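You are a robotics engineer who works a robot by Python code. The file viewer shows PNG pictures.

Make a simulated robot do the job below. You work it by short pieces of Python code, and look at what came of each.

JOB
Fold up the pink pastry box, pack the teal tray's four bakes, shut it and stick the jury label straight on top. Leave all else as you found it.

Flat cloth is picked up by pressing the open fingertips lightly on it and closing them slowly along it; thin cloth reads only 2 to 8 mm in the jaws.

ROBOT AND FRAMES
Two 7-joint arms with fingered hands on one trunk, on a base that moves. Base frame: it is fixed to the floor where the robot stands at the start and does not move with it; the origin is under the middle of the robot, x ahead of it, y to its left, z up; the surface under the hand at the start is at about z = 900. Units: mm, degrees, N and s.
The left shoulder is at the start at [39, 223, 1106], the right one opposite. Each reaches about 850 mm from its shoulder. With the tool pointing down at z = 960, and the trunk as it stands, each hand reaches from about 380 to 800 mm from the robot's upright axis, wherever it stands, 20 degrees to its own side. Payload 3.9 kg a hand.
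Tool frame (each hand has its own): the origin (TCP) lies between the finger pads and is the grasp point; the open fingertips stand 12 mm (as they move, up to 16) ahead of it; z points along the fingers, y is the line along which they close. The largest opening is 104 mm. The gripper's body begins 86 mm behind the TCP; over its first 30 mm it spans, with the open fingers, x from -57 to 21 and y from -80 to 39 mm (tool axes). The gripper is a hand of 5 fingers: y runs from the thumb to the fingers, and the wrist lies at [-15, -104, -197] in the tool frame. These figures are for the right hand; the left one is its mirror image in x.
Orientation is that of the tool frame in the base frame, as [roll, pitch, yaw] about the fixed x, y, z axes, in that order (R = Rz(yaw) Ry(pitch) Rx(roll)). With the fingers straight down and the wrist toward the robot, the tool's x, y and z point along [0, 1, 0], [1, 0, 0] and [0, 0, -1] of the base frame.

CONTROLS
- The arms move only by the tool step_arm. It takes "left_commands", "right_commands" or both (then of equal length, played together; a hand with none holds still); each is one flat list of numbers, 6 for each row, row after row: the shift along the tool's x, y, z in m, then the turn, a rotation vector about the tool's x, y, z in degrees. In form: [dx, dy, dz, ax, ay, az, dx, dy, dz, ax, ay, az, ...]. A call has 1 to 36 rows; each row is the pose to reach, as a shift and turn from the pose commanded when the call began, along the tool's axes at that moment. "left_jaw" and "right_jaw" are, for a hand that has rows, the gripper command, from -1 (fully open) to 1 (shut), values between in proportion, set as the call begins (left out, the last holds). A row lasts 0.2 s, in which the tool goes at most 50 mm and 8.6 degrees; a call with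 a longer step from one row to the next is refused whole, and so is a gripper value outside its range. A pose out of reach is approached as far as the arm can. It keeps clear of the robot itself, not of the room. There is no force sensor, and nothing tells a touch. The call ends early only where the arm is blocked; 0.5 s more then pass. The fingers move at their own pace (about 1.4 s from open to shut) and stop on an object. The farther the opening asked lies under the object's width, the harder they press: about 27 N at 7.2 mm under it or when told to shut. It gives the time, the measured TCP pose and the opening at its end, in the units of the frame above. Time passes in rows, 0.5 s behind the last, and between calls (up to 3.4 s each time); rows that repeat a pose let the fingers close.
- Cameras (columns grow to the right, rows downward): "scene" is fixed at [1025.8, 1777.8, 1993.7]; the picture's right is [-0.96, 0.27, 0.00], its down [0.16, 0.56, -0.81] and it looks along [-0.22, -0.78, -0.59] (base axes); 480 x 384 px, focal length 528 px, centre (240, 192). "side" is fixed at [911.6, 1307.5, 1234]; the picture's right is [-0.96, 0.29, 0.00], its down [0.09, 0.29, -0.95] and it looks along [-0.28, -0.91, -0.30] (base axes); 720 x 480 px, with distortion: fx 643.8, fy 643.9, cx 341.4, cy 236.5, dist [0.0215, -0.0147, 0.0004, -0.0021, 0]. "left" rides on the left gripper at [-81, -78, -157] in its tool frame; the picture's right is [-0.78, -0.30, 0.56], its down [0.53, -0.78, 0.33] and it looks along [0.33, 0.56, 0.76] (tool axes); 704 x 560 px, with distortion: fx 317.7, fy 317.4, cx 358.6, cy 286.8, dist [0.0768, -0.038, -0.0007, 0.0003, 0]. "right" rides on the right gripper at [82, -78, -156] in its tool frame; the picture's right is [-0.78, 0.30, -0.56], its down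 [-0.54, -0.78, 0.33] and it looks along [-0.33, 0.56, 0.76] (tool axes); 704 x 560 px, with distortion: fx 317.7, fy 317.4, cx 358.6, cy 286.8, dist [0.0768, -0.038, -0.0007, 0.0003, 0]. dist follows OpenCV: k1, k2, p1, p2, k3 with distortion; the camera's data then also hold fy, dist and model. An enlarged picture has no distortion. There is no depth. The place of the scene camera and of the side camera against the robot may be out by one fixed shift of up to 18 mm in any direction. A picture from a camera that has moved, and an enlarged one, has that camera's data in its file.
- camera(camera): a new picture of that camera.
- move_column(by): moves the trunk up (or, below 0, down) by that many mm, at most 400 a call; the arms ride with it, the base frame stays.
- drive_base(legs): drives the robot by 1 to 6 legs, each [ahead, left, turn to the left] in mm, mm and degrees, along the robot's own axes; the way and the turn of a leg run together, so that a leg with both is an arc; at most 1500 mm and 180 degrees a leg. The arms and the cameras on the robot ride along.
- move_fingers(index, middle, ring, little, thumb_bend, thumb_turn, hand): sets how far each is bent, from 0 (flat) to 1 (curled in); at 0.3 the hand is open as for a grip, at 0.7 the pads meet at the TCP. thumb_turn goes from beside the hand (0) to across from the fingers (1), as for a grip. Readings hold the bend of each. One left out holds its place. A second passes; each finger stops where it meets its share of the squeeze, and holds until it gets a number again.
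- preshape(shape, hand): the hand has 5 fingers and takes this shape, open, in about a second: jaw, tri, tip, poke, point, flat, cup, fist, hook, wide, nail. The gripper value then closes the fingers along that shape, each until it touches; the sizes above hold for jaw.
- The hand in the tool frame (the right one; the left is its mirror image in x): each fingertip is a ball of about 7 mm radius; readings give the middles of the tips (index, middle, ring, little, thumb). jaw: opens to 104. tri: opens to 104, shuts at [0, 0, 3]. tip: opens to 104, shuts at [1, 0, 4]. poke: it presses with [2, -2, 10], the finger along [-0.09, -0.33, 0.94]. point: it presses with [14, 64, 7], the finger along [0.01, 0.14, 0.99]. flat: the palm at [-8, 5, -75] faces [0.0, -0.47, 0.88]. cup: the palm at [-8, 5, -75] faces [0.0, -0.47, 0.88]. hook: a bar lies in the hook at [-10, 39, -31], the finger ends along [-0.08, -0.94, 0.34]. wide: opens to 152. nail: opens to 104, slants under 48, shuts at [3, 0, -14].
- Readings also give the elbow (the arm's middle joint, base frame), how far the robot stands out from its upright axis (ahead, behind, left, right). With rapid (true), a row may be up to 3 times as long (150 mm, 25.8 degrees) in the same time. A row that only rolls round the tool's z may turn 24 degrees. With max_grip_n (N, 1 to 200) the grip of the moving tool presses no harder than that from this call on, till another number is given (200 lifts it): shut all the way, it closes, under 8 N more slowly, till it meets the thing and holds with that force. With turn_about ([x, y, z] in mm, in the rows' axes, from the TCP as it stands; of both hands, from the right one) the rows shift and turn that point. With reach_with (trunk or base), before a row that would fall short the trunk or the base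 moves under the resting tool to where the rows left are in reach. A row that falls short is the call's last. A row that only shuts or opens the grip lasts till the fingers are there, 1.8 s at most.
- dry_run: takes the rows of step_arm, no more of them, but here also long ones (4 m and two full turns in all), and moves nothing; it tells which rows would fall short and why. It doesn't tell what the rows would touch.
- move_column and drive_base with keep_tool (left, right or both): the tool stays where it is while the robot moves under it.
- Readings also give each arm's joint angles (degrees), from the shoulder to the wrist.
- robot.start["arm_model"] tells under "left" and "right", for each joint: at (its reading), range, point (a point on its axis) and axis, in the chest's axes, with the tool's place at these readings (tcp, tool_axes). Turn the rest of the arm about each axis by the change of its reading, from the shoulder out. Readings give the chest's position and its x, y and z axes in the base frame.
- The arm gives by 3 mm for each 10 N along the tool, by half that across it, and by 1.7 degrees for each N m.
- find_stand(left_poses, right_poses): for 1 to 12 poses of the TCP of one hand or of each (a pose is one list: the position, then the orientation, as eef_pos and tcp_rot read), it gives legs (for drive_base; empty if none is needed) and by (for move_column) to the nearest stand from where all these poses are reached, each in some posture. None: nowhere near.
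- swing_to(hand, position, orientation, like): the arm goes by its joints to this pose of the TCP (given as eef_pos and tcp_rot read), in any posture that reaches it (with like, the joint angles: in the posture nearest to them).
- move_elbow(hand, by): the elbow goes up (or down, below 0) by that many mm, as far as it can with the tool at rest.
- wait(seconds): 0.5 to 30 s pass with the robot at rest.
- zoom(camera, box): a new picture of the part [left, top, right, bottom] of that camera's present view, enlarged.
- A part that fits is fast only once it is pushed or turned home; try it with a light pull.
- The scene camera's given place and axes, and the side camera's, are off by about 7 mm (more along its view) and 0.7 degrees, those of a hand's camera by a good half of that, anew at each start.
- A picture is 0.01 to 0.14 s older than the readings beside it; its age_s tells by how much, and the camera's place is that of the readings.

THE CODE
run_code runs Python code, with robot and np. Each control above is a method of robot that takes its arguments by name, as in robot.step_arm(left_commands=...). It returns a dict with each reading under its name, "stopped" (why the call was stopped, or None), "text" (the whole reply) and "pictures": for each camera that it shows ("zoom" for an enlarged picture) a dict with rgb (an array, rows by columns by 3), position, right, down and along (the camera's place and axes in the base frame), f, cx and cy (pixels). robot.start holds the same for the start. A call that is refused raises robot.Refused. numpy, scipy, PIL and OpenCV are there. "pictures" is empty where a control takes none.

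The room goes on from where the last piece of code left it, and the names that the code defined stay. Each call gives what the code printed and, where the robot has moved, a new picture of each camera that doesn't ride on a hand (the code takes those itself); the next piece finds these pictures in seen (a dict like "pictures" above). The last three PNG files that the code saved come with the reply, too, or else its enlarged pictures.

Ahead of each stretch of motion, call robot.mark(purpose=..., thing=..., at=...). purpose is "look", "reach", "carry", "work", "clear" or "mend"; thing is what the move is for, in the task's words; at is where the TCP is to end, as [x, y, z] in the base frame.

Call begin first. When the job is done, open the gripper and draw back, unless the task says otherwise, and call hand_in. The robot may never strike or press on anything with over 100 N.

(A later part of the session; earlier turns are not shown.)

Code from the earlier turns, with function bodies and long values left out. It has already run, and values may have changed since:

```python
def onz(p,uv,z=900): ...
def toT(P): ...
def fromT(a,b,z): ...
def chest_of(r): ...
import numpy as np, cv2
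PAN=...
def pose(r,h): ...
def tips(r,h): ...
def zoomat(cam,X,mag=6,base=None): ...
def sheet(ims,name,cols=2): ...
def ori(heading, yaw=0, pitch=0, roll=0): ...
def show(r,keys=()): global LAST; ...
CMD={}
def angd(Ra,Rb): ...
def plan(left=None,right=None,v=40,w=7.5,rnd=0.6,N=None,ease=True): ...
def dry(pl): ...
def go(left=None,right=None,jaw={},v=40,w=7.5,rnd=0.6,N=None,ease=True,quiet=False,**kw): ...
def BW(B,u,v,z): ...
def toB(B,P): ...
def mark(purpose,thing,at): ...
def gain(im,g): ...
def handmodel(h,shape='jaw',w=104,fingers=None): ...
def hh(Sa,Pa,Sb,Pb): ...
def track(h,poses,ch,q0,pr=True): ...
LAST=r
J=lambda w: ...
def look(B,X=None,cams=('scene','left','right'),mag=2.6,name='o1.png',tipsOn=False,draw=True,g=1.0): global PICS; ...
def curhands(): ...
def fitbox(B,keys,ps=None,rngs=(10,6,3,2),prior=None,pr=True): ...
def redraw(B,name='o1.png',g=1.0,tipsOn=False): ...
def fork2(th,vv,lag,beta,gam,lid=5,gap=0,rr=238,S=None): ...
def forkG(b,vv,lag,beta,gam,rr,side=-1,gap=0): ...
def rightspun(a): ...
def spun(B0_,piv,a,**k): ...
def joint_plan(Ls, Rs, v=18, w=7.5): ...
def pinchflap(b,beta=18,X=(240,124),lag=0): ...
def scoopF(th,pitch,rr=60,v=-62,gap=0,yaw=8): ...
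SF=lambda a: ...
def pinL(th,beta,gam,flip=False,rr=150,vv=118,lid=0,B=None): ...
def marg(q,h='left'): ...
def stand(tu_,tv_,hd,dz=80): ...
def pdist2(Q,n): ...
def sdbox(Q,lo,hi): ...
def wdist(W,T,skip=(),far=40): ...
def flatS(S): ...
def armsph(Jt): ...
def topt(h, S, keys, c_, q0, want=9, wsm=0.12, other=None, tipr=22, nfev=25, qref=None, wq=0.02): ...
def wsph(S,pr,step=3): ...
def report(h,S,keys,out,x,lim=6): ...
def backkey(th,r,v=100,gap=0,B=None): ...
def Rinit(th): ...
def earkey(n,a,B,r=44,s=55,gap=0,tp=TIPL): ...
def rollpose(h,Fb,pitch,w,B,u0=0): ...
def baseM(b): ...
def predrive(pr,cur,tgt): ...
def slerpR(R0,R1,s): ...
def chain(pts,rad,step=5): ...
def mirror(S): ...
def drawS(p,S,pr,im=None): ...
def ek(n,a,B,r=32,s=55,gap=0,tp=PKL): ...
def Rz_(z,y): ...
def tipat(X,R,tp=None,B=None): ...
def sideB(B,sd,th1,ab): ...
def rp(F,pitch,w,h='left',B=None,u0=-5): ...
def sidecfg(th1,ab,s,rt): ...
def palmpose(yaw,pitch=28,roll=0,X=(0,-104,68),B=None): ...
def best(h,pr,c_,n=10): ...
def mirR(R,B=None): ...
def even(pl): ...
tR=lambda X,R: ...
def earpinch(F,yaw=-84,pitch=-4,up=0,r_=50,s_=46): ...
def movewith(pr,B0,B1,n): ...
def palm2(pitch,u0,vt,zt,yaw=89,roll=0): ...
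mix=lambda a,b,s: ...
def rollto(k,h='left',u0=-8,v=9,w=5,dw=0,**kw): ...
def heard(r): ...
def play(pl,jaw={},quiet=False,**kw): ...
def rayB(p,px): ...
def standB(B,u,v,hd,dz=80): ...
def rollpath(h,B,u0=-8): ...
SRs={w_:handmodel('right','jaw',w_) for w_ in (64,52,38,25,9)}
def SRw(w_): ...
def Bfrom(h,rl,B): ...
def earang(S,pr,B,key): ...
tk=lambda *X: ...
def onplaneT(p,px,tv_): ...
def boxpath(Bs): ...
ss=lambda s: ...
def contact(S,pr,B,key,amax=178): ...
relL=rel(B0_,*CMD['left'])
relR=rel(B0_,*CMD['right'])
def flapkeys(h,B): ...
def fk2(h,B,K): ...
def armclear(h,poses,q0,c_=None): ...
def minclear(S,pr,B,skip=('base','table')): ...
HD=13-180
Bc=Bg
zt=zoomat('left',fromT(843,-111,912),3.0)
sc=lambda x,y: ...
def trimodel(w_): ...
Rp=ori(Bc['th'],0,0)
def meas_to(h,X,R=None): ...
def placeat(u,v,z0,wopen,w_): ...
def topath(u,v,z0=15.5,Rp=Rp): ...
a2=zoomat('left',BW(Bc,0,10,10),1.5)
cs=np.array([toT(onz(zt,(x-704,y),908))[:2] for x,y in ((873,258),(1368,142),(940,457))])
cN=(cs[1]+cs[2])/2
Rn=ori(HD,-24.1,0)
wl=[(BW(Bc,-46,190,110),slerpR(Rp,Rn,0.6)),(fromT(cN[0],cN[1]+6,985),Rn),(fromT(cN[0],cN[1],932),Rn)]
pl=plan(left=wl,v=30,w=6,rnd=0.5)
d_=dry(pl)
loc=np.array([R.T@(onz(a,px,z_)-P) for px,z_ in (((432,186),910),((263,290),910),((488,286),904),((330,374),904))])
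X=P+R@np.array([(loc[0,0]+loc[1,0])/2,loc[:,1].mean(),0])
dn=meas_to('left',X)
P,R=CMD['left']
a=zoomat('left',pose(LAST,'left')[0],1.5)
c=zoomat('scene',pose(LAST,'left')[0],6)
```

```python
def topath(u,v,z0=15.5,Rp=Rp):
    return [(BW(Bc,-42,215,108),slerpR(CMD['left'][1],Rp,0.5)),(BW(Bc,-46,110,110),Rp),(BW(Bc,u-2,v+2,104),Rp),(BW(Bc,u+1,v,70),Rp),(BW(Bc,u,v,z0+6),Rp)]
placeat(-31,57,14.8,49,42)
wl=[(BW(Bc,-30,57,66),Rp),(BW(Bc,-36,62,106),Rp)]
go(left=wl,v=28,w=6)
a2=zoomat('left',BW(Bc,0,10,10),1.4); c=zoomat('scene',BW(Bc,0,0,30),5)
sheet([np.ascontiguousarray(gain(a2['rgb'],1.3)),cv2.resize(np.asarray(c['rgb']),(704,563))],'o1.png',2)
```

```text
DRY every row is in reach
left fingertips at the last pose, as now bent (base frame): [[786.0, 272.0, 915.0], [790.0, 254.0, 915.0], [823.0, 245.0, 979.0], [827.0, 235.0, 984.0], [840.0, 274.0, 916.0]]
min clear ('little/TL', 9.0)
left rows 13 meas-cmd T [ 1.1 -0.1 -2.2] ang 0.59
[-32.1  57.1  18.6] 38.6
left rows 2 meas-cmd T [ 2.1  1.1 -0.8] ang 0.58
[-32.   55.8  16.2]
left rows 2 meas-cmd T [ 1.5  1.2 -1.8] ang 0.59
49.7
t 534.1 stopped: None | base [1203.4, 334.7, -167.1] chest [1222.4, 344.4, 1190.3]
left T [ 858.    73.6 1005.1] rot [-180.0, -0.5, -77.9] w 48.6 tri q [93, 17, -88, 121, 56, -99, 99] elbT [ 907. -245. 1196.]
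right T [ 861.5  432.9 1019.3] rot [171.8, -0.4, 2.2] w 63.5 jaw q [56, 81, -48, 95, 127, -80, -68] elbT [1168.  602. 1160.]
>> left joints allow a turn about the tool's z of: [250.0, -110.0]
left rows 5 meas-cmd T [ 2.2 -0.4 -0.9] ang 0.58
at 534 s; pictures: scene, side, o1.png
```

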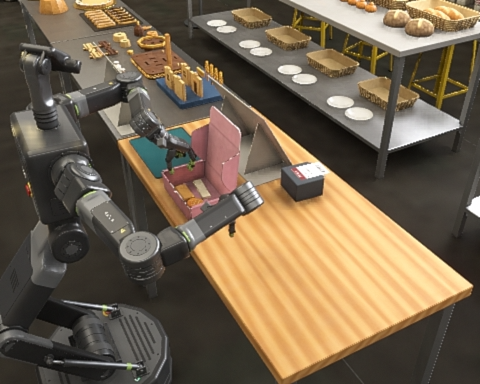

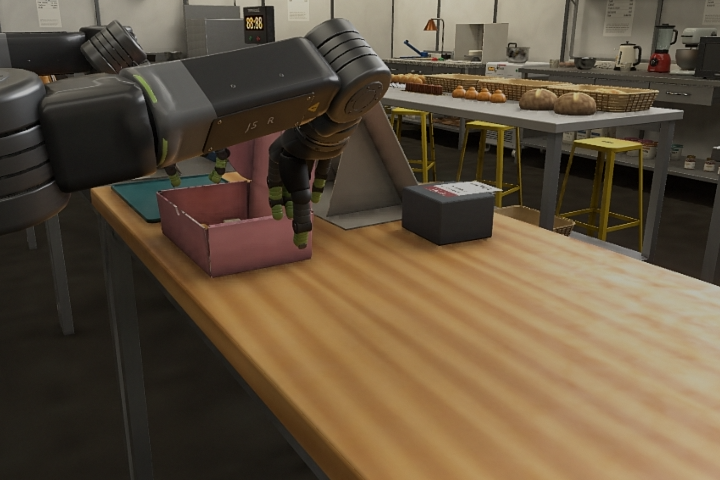

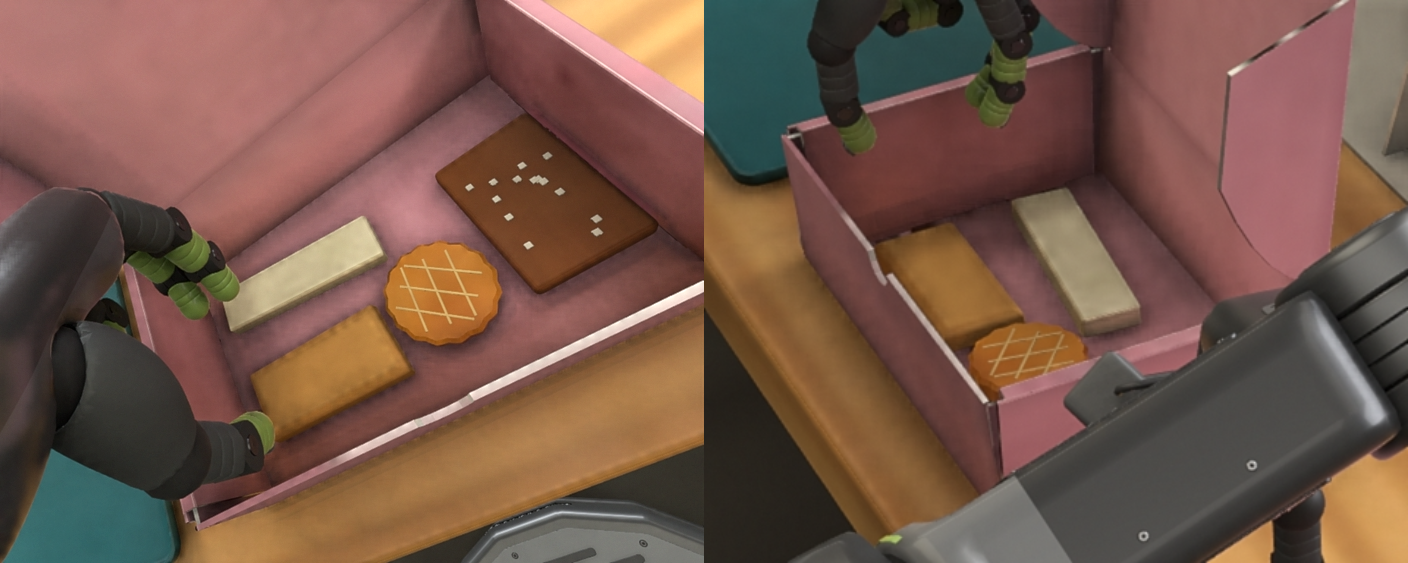

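```python
look(Bc,cams=('scene','side','left','right'),draw=False)
Bg=fitbox(Bc,['x','y','th','B','F','lid','lfL','lfR'],rngs=(12,6,3,2),prior={'B':2}); Bc=Bg
for u in (-15,-25,-35,-42):
    print(u,[minclear(trimodel(40),(BW(Bc,u,120,z),ori(Bc['th'],-90,2)),dict(Bc,OL=0,TL=0,IL=0,FeL=0,BeL=0)) for z in (36,70,104)],[minclear(SRs[38],(BW(Bc,u,-120,z),ori(Bc['th'],90,2)),dict(Bc,OR=0,TR=0,IR=0,FeR=0,BeR=0)) for z in (36,70,104)])
```

```text
{'x': 772.0, 'y': 316.2, 'th': -166.8, 'B': 84.4, 'F': 88.9, 'lid': -1.3, 'lfL': 85.4, 'lfR': 83.0} T [823.3 134.4] med 0.9 {'F': 110, 'lid': 6, 'tuck': 75, 'BeL': 29, 'OL': 54, 'IL': 54, 'lfL': 55, 'lfR': 52, 'base': 6, 'FeL': 15, 'FeR': 24, 'OR': 27, 'BeR': 6, 'IR': 20}
-15 [('palm/lfL', -1.8), ('palm/lfL', -7.0), ('palm/lfL', -3.0)] [('palm/lfR', -1.4), ('palm/lfR', -6.1), ('palm/lfR', -2.3)]
-25 [('palm/lfL', 7.6), ('palm/lfL', 2.9), ('palm/lfL', 6.9)] [('palm/lfR', 7.4), ('palm/lfR', 3.4), ('palm/lfR', 7.4)]
-35 [('palm/lfL', 16.9), ('palm/lfL', 12.8), ('palm/lfL', 16.8)] [('palm/lfR', 16.5), ('palm/lfR', 13.3), ('palm/lfR', 17.3)]
-42 [('thumb/OL', 18.4), ('palm/lfL', 19.7), ('palm/lfL', 23.8)] [('thumb/OR', 18.4), ('palm/lfR', 20.2), ('palm/lfR', 24.2)]
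at 534 s; pictures: o1.png
```

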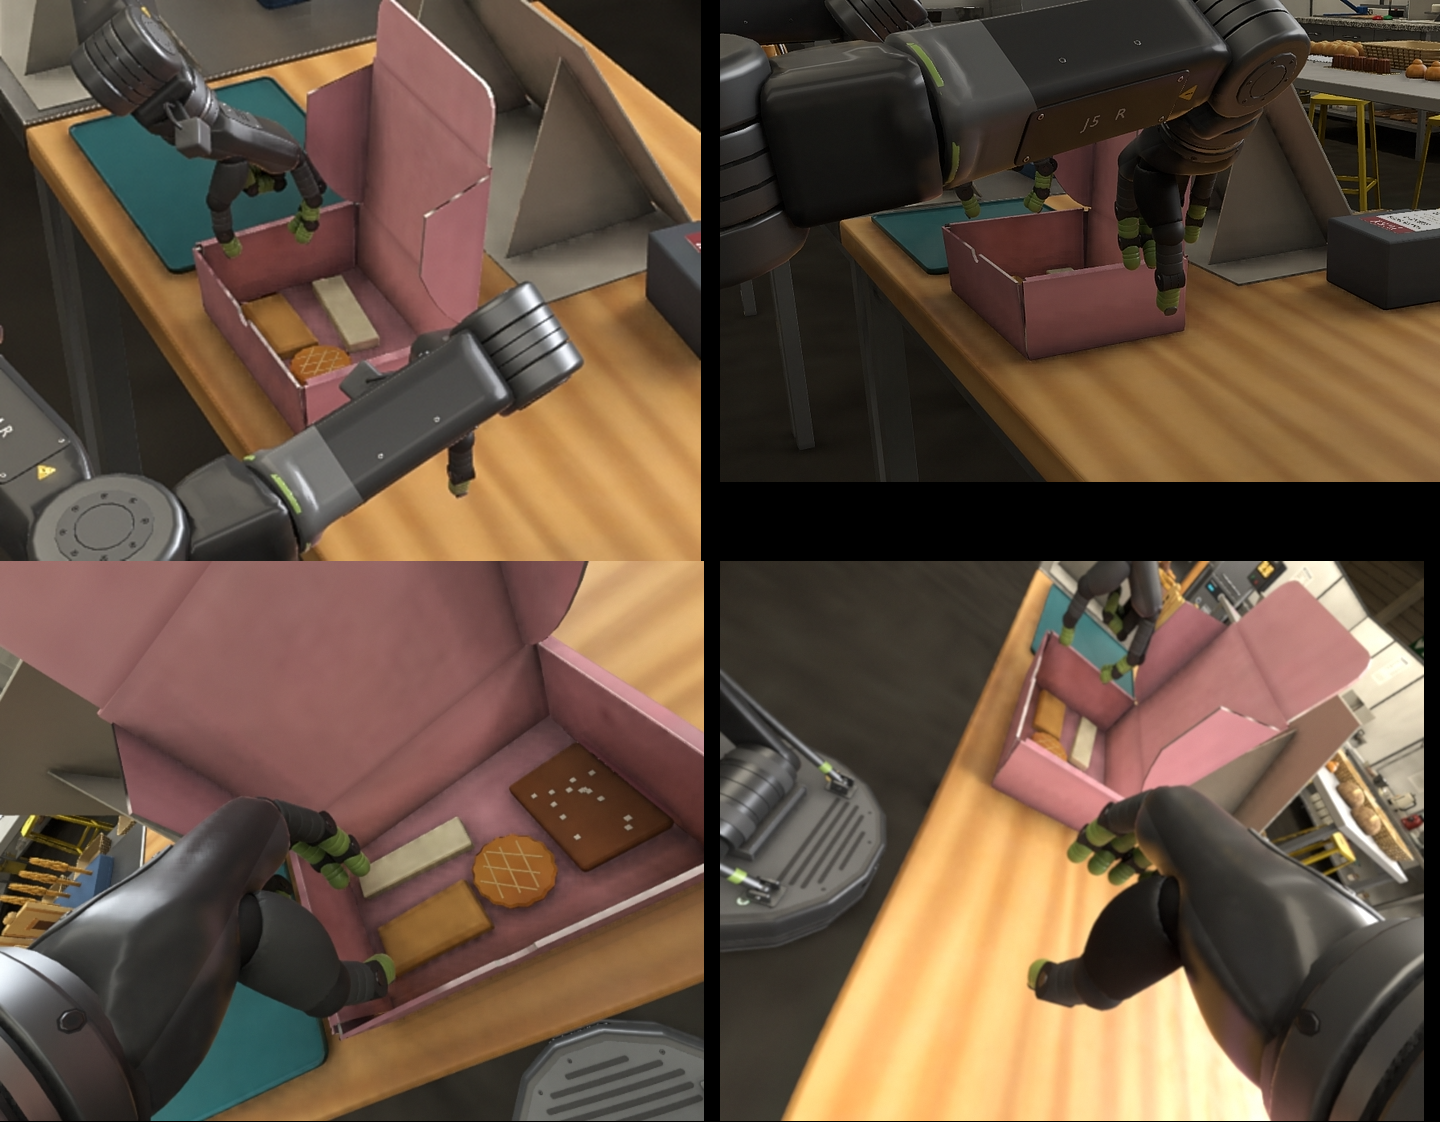

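```python
import inspect
import dis
look(Bc)
for k in PAN: print(k,PAN[k])
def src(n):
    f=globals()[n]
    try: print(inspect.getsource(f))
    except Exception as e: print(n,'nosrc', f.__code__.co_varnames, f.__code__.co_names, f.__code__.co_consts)
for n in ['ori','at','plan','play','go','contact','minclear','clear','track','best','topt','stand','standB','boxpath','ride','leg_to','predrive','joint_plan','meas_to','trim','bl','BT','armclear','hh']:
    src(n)
```

```text
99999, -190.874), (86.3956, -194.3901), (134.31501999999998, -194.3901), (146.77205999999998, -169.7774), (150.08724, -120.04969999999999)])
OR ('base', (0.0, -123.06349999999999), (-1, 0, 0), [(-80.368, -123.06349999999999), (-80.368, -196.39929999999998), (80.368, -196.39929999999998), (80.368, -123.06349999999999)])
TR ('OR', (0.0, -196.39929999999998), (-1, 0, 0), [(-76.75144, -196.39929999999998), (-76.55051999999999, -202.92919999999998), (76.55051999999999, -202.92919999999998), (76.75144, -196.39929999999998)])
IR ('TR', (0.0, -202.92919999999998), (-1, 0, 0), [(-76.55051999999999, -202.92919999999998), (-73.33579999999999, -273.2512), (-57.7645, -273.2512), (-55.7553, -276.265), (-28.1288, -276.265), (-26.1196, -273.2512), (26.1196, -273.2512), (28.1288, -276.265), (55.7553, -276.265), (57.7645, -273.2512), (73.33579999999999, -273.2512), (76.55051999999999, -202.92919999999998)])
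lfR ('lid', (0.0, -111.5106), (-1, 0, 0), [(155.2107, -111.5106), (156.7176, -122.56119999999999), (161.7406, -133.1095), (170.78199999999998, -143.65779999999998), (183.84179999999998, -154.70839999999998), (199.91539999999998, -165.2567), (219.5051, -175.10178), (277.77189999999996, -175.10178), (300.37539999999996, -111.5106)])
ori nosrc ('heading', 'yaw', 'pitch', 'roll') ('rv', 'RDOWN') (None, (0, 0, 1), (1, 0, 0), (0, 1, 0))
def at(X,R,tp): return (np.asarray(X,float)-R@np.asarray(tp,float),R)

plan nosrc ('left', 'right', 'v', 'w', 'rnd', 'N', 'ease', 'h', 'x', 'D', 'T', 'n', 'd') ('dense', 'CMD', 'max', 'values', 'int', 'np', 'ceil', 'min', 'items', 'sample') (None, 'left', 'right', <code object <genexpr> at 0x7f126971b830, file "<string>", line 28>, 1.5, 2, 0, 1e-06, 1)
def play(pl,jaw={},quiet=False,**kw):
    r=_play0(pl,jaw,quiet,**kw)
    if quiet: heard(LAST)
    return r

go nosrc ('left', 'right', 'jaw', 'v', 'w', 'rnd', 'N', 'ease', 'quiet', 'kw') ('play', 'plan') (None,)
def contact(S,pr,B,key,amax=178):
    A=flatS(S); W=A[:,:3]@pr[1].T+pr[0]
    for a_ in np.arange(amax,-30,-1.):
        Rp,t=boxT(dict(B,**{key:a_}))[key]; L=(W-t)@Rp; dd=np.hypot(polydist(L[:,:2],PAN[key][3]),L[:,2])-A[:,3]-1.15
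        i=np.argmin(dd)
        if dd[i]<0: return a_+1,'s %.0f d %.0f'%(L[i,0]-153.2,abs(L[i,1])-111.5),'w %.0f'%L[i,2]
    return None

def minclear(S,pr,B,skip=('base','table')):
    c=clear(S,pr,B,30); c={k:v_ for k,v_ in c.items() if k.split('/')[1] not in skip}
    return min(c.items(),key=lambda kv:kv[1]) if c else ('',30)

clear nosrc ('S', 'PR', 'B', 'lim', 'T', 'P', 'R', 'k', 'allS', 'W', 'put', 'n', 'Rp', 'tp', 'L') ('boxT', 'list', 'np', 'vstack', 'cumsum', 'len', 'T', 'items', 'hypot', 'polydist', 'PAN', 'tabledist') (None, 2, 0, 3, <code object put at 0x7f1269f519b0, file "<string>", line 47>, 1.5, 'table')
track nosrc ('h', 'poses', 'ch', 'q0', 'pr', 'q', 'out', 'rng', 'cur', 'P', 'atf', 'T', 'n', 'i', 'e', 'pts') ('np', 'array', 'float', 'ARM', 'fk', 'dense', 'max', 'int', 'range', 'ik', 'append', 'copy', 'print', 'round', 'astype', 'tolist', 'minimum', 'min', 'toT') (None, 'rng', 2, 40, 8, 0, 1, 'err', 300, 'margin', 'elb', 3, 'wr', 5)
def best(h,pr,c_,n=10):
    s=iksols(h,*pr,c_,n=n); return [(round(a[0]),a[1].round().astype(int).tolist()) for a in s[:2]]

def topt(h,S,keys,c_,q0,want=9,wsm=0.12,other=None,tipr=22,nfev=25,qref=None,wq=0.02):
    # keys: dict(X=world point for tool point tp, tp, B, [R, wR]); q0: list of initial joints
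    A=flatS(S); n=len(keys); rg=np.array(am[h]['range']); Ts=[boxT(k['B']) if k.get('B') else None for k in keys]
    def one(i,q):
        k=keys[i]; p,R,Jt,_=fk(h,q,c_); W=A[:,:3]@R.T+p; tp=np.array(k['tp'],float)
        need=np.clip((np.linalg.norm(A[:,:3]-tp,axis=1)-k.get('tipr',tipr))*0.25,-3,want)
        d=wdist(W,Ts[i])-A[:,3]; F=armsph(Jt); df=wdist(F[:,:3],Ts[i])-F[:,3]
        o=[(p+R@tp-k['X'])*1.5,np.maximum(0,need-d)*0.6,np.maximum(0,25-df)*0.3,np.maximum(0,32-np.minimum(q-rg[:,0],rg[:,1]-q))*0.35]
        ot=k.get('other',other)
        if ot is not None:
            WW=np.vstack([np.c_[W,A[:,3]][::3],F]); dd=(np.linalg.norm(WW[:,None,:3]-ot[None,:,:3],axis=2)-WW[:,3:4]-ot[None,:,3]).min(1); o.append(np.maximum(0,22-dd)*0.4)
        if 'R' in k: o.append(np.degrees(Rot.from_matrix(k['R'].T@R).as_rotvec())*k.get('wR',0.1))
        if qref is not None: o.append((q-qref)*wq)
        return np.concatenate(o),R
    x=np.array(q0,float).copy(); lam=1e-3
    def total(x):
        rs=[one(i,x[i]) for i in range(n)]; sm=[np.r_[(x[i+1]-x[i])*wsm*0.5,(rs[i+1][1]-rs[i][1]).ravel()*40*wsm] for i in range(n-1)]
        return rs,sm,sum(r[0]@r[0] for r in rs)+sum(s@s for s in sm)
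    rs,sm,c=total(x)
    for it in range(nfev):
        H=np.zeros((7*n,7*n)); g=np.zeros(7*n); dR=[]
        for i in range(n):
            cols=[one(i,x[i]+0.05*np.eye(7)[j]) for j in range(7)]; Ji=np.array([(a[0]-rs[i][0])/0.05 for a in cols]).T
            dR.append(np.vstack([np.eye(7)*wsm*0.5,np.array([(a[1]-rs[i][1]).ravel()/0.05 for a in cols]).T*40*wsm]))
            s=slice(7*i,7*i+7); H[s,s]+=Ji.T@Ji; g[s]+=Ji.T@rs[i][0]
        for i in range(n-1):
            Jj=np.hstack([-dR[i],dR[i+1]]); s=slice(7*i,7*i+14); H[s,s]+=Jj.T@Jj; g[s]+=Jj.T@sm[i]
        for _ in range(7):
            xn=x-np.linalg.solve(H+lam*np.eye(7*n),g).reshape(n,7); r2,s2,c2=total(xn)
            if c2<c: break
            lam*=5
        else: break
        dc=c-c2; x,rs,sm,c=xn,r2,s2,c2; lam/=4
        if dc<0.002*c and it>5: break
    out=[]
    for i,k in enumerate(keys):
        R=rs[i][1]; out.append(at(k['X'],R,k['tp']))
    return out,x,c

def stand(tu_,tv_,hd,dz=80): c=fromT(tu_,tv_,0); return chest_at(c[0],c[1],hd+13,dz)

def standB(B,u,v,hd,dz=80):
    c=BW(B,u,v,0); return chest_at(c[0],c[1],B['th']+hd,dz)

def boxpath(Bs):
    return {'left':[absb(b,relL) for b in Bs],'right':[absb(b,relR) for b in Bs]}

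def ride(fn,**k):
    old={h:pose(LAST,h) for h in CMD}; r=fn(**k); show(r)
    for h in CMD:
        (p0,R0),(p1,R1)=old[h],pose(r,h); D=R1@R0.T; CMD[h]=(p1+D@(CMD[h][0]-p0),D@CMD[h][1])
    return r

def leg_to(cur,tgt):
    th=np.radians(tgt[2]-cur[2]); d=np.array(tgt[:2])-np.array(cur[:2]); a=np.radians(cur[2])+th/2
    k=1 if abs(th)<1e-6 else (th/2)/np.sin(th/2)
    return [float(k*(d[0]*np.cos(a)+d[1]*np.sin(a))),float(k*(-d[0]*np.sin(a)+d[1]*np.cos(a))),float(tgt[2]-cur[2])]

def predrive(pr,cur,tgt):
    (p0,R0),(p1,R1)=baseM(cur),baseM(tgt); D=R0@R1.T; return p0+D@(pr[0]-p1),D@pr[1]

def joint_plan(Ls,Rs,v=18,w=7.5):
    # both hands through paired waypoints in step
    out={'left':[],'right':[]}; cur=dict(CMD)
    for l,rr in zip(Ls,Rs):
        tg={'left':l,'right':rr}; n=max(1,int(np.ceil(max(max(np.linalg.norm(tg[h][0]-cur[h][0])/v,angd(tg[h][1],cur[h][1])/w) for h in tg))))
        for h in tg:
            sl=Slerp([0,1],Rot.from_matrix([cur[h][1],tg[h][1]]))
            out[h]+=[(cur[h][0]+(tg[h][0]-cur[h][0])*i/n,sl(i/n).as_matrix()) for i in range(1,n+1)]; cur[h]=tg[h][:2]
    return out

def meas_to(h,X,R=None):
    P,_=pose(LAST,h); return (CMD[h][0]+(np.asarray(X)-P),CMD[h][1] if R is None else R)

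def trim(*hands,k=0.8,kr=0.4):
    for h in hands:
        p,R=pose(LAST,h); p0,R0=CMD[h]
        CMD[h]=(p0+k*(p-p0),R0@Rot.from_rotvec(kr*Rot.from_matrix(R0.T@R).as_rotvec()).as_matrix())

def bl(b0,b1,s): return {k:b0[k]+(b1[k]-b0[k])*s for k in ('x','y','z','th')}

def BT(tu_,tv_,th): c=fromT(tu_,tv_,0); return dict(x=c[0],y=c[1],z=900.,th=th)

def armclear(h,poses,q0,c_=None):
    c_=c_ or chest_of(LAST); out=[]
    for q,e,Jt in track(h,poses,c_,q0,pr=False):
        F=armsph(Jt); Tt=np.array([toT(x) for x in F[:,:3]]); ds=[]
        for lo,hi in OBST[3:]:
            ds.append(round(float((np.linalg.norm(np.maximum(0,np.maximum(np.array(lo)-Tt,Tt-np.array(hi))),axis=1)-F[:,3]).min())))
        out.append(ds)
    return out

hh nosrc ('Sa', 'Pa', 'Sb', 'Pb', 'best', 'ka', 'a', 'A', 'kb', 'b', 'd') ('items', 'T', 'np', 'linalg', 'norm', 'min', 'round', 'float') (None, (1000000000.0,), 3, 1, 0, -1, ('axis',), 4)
at 534 s; pictures: o1.png
```

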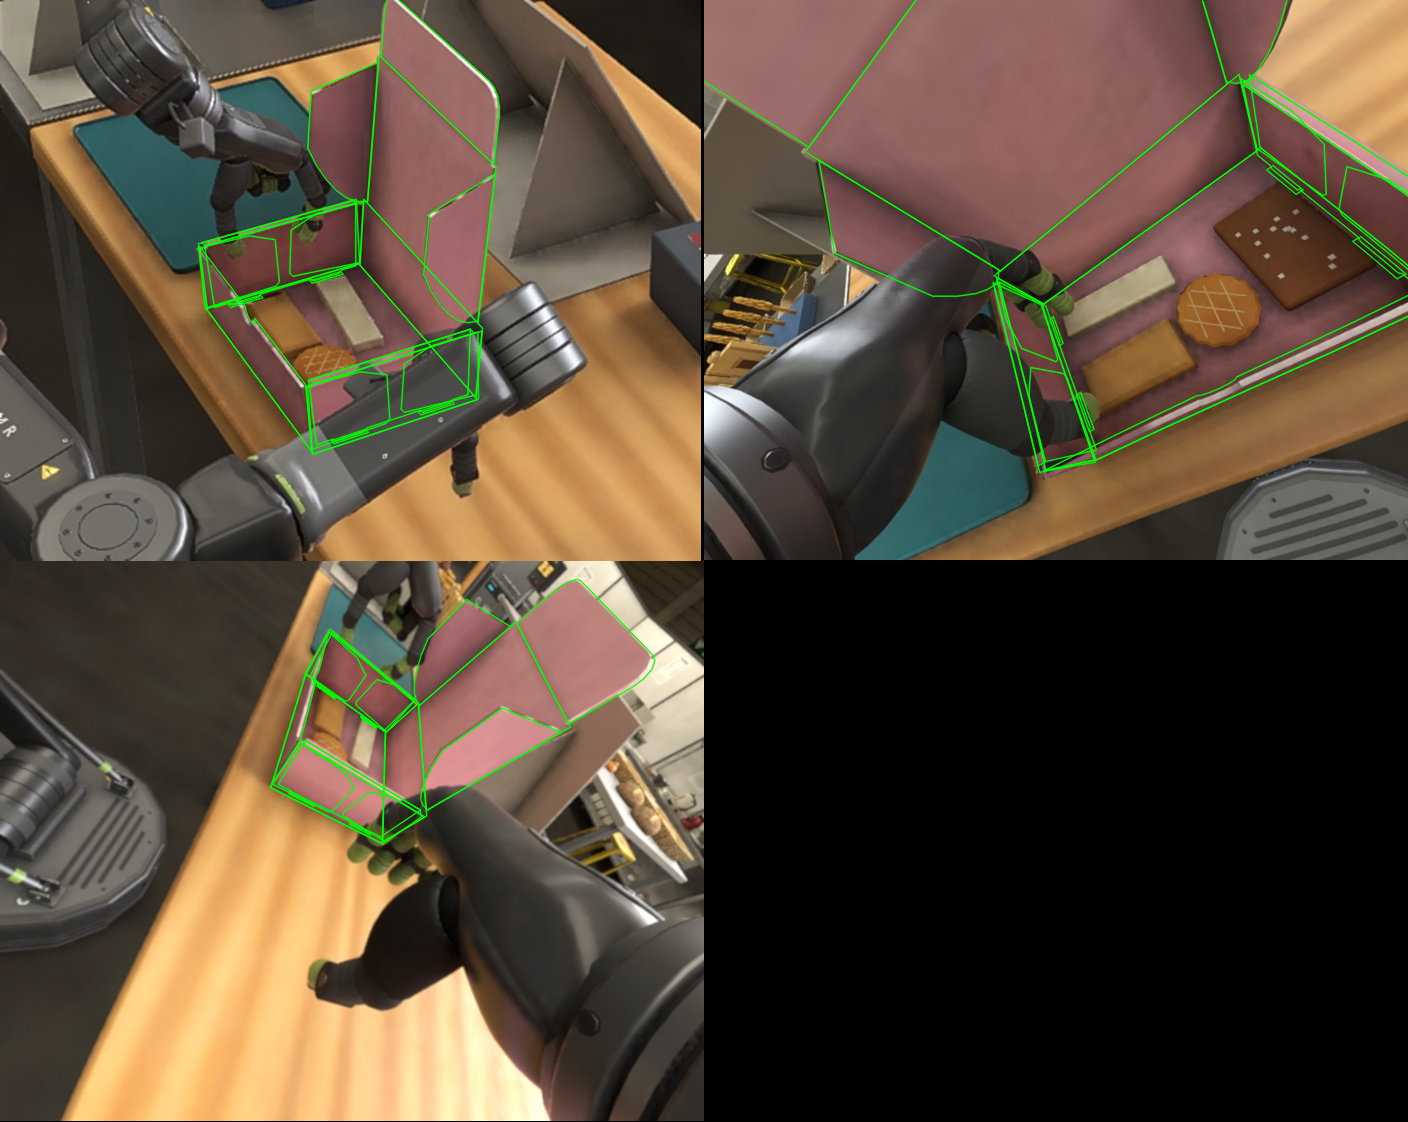

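```python
hd=Bc['th']
for h in CMD: print(h,toB(Bc,CMD[h][0]).round(1), angd(CMD[h][1],ori(hd,0 if h=='left' else 80,0)))
print('relL',relL, 'relR',relR)
SL40=handmodel('left','jaw',40); SR40=handmodel('right','jaw',40); SL104=handmodel('left','jaw',104)
print('left open now',minclear(SL104,CMD['left'],Bc))
Lk=[(BW(Bc,-34,120,104),ori(hd,-90,2)),(BW(Bc,-34,120,36),ori(hd,-90,2))]
Rk=[(BW(Bc,-34,-120,104),ori(hd,90,2)),(BW(Bc,-34,-120,36),ori(hd,90,2))]
pl=plan(left=Lk,right=Rk,v=30,rnd=0.3)
for h,S in(('left',SL40),('right',SR40)):
    print(h,[ (minclear(S,p,Bc)) for p in pl[h]])
print([hh(SL40,a,SR40,b)[0] for a,b in zip(pl['left'],pl['right'])])
print(dry(pl)['text'])
track('left',Lk,chest_of(LAST),LAST['left_joint angles']); track('right',Rk,chest_of(LAST),LAST['right_joint angles']);
```

```text
left [-32.3  60.5 106. ] 0.7801952861040224
right [ -40.1 -296.8  120. ] 8.095590006345251
relL (array([ -5.6, 125.1,  34.5]), array([[ 1.,  0., -0.],
       [ 0., -1., -0.],
       [-0.,  0., -1.]])) relR (array([  -1.8, -117.1,   34.2]), array([[-1., -0., -0.],
       [-0.,  1.,  0.],
       [ 0.,  0., -1.]]))
left open now ('little/lfL', 8.3)
left [('thumb/F', 24.0), ('thumb/F', 24.0), ('little/lfL', 23.4), ('little/lfL', 19.5), ('little/lfL', 16.1), ('little/lfL', 13.5), ('little/lfL', 11.8), ('little/lfL', 10.9), ('little/lfL', 10.7), ('little/lfL', 11.4), ('little/lfL', 12.6), ('little/lfL', 14.3), ('palm/lfL', 15.3), ('palm/lfL', 12.1), ('little/TL', 6.9), ('little/TL', 5.2)]
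right [('', 30), ('', 30), ('', 30), ('', 30), ('', 30), ('', 30), ('', 30), ('index/OR', 28.0), ('index/OR', 18.6), ('little/lfR', 13.2), ('little/lfR', 15.4), ('palm/lfR', 14.8), ('palm/lfR', 12.8), ('little/TR', 9.1), ('little/TR', 6.2), ('little/TR', 5.2)]
[238.4, 241.6, 245.9, 244.6, 229.2, 214.2, 199.6, 183.3, 166.1, 149.6, 134.7, 132.3, 136.7, 135.5, 134.7, 134.7]
DRY every row is in reach
left fingertips at the last pose, as now bent (base frame): [[835.0, 239.0, 932.0], [817.0, 236.0, 932.0], [812.0, 193.0, 991.0], [799.0, 189.0, 996.0], [840.0, 176.0, 931.0]]
right fingertips at the last pose, as now bent (base frame): [[794.0, 405.0, 933.0], [777.0, 401.0, 933.0], [762.0, 397.0, 936.0], [747.0, 392.0, 949.0], [769.0, 480.0, 931.0]]
every row is in reach
left fingertips at the last pose, as now bent (base frame): [[835.0, 239.0, 932.0], [817.0, 236.0, 932.0], [812.0, 193.0, 991.0], [799.0, 189.0, 996.0], [840.0, 176.0, 931.0]]
right fingertips at the last pose, as now bent (base frame): [[794.0, 405.0, 933.0], [777.0, 401.0, 933.0], [762.0, 397.0, 936.0], [747.0, 392.0, 949.0], [769.0, 480.0, 931.0]]
[88, 43, -84, 111, 105, -58, -26] err 0.0 margin 33 elb [ 975. -369. 1177.] wr [ 843.  -97. 1198.]
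[81, 43, -88, 110, 99, -52, -29] err 0.0 margin 34 elb [ 978. -368. 1146.] wr [ 843.  -97. 1130.]
[65, 59, -54, 110, 108, -78, -44] err 0.0 margin 34 elb [1061.  557. 1115.] wr [ 842.  366. 1197.]
[57, 59, -57, 109, 103, -71, -50] err 0.0 margin 35 elb [1073.  558. 1093.] wr [ 842.  366. 1129.]
at 534 s; pictures: scene, side
```

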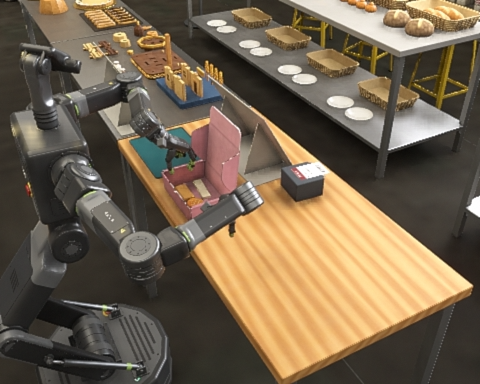

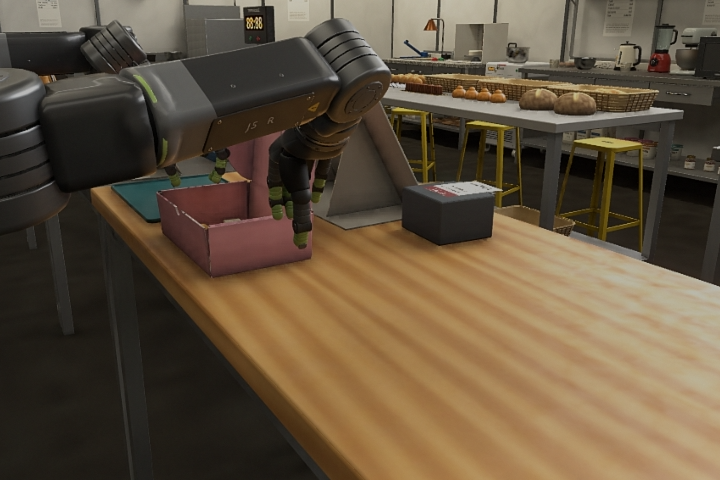

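```python
mark('reach','pink pastry box side walls',BW(Bc,-34,120,41))
r=robot.preshape(shape='jaw',hand='left'); show(r)
Lk=[(BW(Bc,-36,120,104),ori(hd,-90,2)),(BW(Bc,-34,120,80),ori(hd,-90,2))]
Rk=[(BW(Bc,-36,-120,104),ori(hd,90,2)),(BW(Bc,-34,-120,80),ori(hd,90,2))]
print(J(40))
pl=plan(left=[(BW(Bc,-37,90,106),ori(hd,-45,1))]+Lk,right=Rk,v=30,rnd=0.3)
print([minclear(SL104,p,Bc) for p in pl['left'][:5]])
r=play(pl,jaw={'left':J(38),'right':J(38)},max_grip_n=200)
look(Bc,cams=('scene','left','right','side'))
```

```text
t 535.0 stopped: None | base [1203.4, 334.7, -167.1] chest [1222.4, 344.3, 1190.4]
left T [ 858.1   73.7 1004.7] rot [-179.9, -0.5, -78.0] w 99.0 jaw q [93, 17, -88, 121, 56, -99, 99] elbT [ 907. -245. 1196.]
right T [ 861.5  432.9 1019.4] rot [171.8, -0.4, 2.2] w 63.5 jaw q [56, 81, -48, 95, 127, -80, -68] elbT [1168.  602. 1162.]
0.23076923076923073
[('little/lfL', 8.2), ('little/lfL', 9.2), ('little/lfL', 10.5), ('little/lfL', 10.9), ('little/lfL', 12.0)]
t 538.5 stopped: None | base [1203.4, 334.7, -167.1] chest [1221.4, 342.3, 1191.2]
left T [857.2  14.8 978. ] rot [178.4, 0.0, -167.1] w 37.9 jaw q [84, 42, -84, 111, 101, -58, -26] elbT [ 974. -374. 1161.]
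right T [857.1 253.1 979.1] rot [177.8, -0.3, 13.4] w 38.3 jaw q [60, 59, -53, 109, 107, -77, -47] elbT [1068.  555. 1107.]
>> left joints allow a turn about the tool's z of: [160.0, -170.0]
>> right joints allow a turn about the tool's z of: [180.0, -150.0]
left rows 15 meas-cmd T [-0.5  0.2 -2. ] ang 0.48
right rows 15 meas-cmd T [ 0.1 -1.5 -0.9] ang 0.43
at 539 s; pictures: scene, side, o1.png
```

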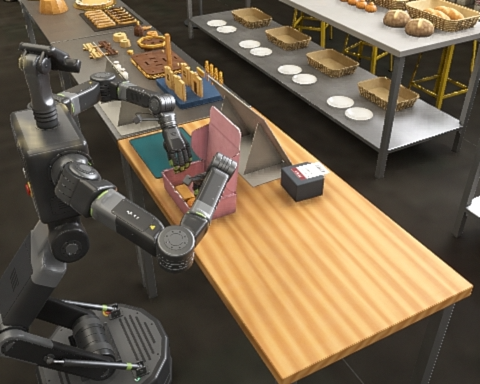

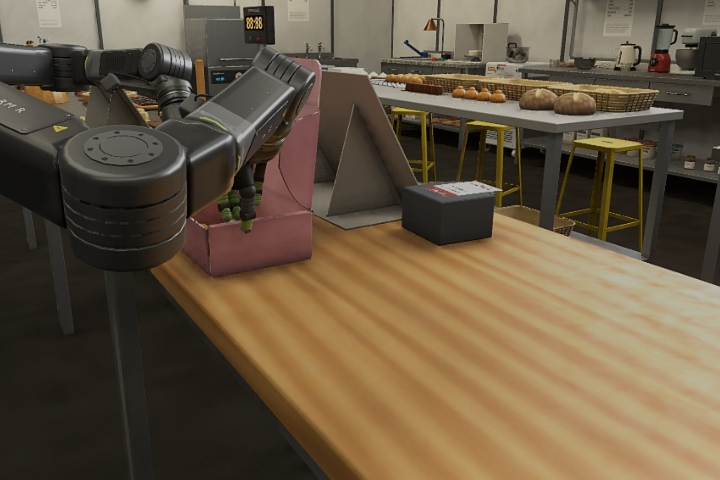

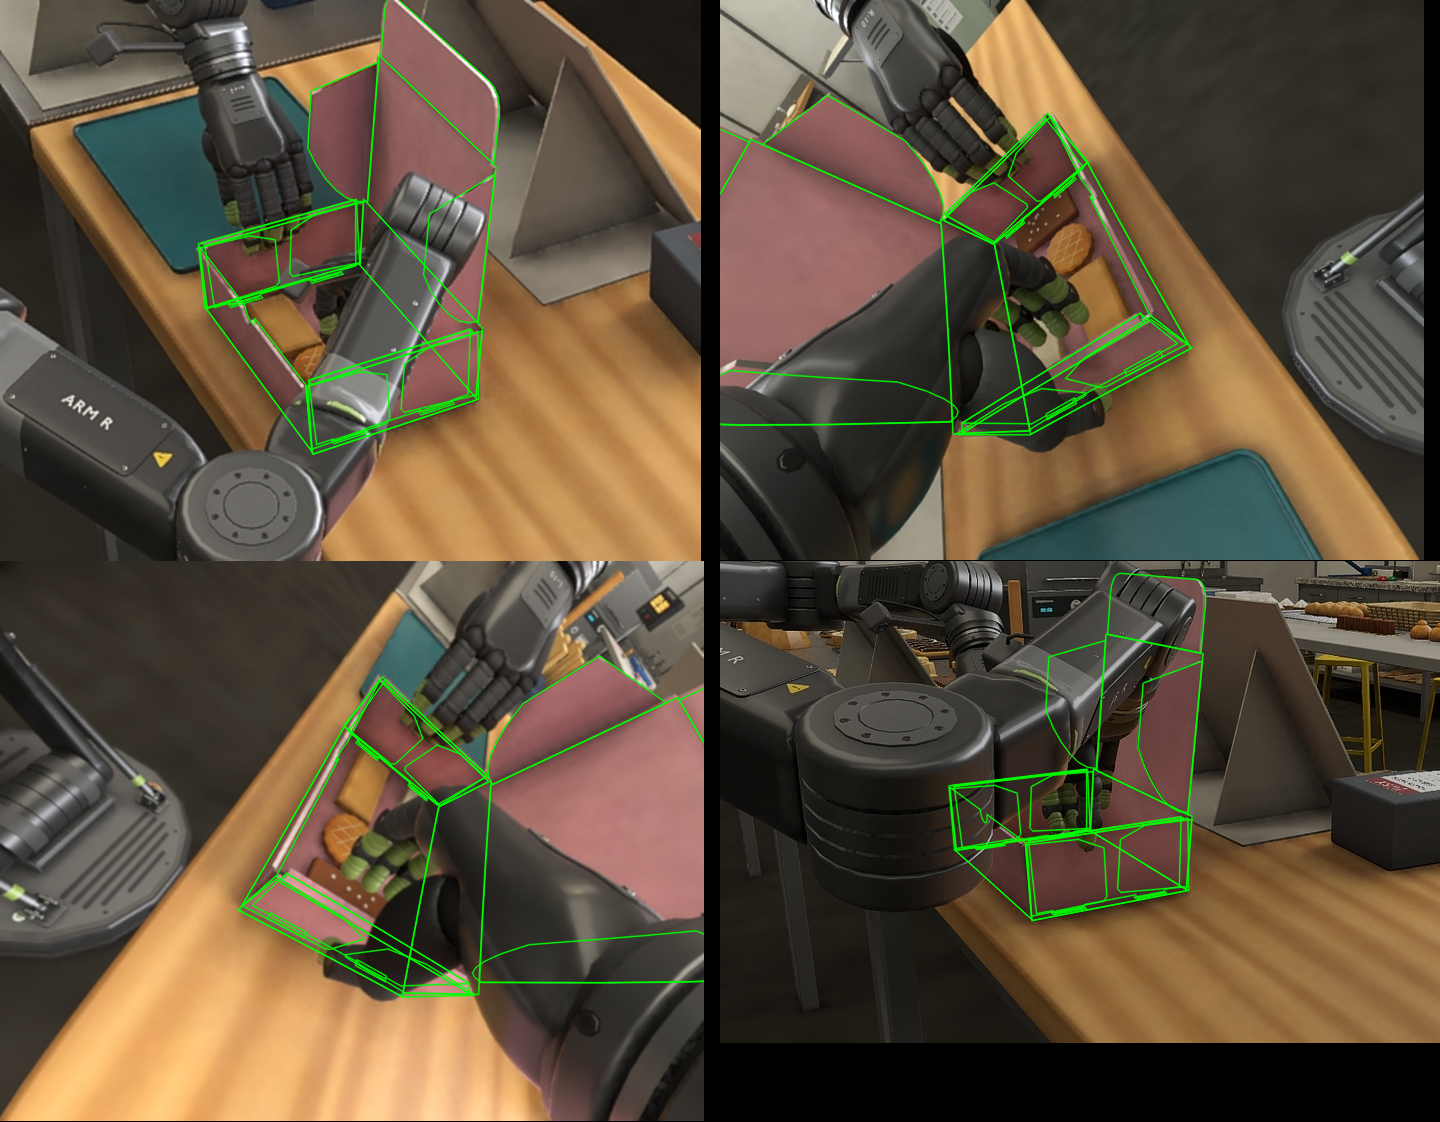

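```python
pl=plan(left=[meas_to('left',BW(Bc,-33,120,40))],right=[meas_to('right',BW(Bc,-33,-120,40))],v=20)
r=play(pl,quiet=True)
pl={'left':[CMD['left']]*2,'right':[CMD['right']]*2}
r=play(pl,jaw={'left':1,'right':1},max_grip_n=20)
for h in CMD: print(h,toB(Bc,pose(LAST,h)[0]).round(1))
look(Bc,cams=('scene','left','right','side'))
```

```text
left rows 3 meas-cmd T [1.  0.  0.2] ang 0.43
right rows 3 meas-cmd T [ 2.1 -0.  -1. ] ang 0.43
t 542.4 stopped: None | base [1203.4, 334.7, -167.1] chest [1221.3, 340.8, 1189.0]
left T [858.1  14.6 940.7] rot [178.4, -0.1, -167.3] w 7.6 jaw q [82, 42, -87, 110, 99, -54, -28] elbT [ 974. -369. 1145.]
right T [858.  255.8 939.7] rot [177.7, -0.4, 13.9] w 2.4 jaw q [57, 59, -56, 108, 105, -72, -50] elbT [1076.  557. 1096.]
>> left joints allow a turn about the tool's z of: [160.0, -170.0]
>> right joints allow a turn about the tool's z of: [180.0, -150.0]
left rows 2 meas-cmd T [ 0.9  0.2 -1.3] ang 0.62
right rows 2 meas-cmd T [ 2.2 -0.1 -1.2] ang 0.89
left [-34.4 120.   40.7]
right [ -35.1 -121.3   39.7]
at 542 s; pictures: scene, side, o1.png
```

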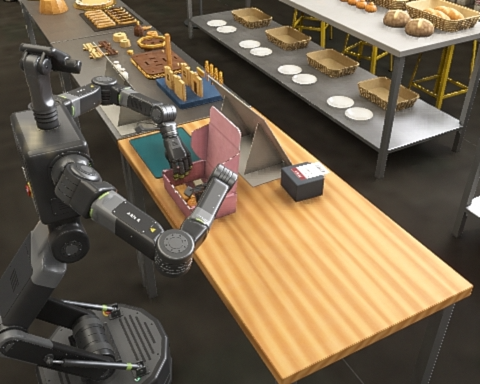

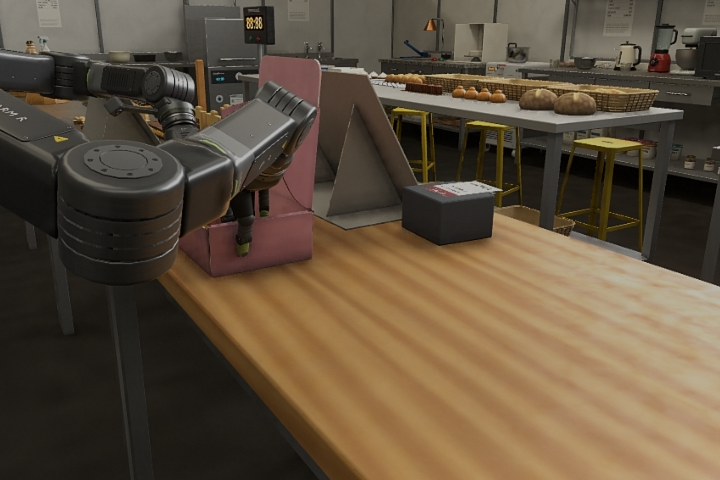

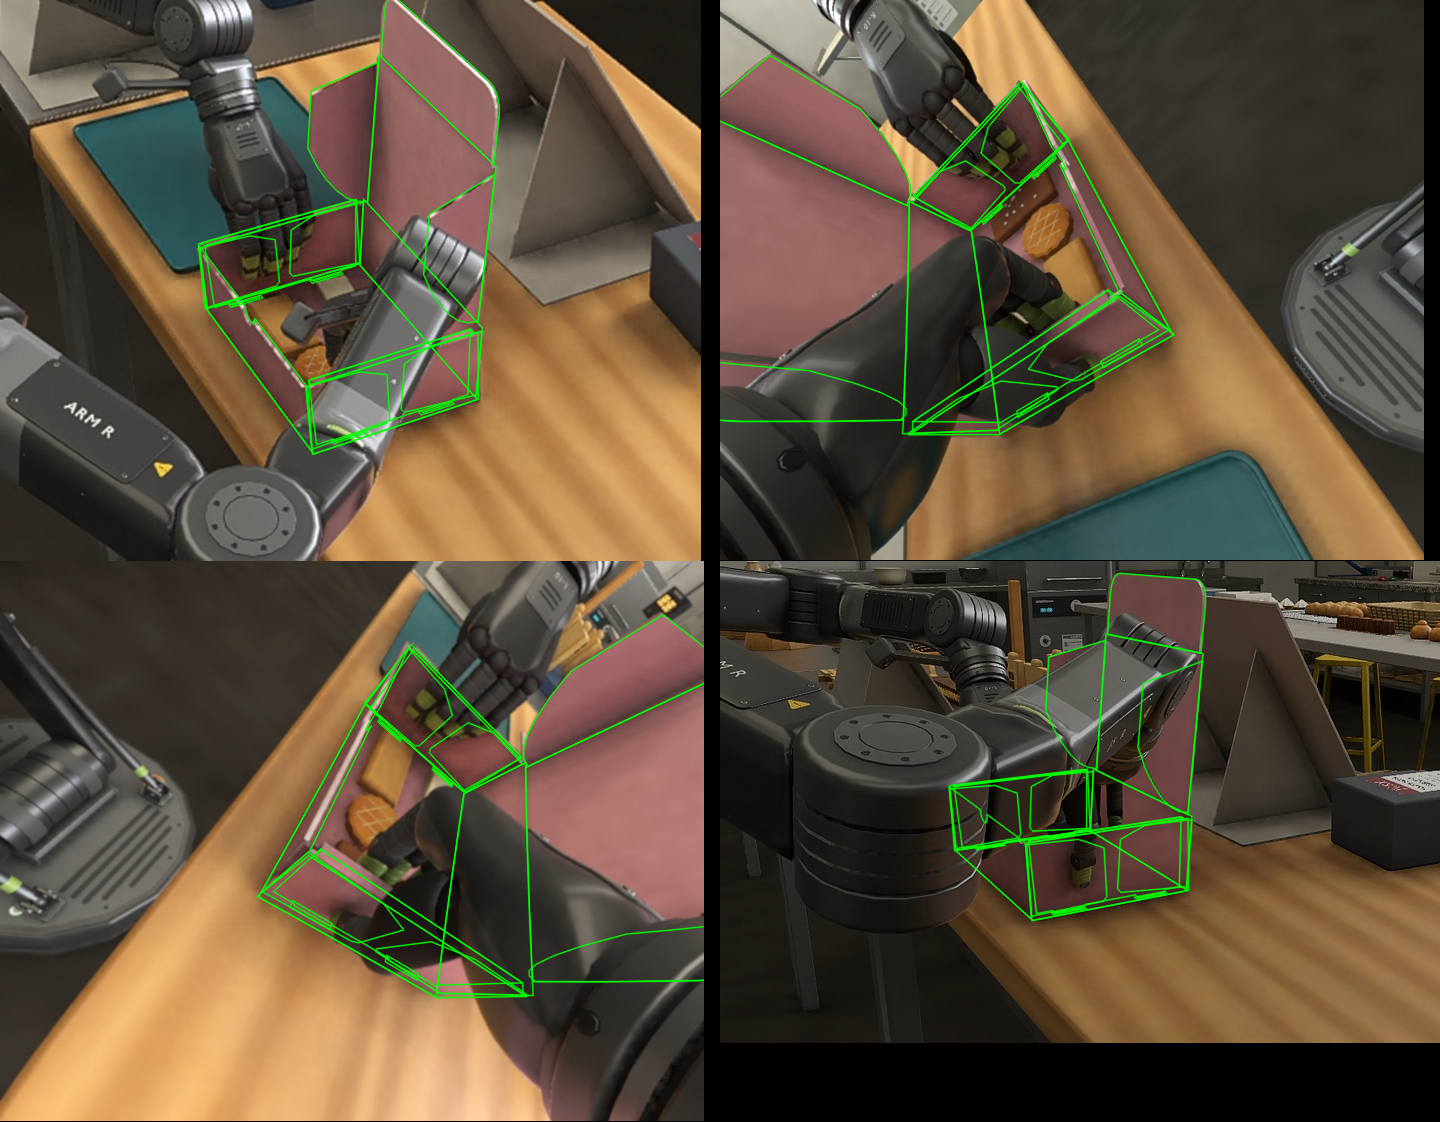

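```python
for h in CMD:
    print(h,LAST[h+'_bend'],LAST[h+'_fingertips']); print([toB(Bc,t).round(1).tolist() for t in tips(LAST,h)])
a=zoomat('left',BW(Bc,-30,-115,40),4); b=zoomat('right',BW(Bc,-30,115,40),4); c=zoomat('side',BW(Bc,-30,-124,40),5)
sheet([a['rgb'],b['rgb'],c['rgb']],'o1.png') if 'sheet' in globals() else None
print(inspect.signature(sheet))
```

```text
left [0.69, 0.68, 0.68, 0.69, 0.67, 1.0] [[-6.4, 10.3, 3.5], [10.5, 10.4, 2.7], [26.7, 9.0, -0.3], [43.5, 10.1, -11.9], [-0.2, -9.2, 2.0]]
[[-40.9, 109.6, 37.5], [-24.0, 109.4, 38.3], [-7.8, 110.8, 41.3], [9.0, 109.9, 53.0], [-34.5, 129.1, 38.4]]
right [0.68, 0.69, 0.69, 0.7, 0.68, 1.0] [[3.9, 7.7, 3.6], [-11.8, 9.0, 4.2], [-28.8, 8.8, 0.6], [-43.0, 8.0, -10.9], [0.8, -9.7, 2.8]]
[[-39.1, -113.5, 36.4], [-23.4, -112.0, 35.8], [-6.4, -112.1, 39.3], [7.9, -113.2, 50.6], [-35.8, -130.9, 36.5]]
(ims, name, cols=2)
at 542 s; pictures: o1.png
```

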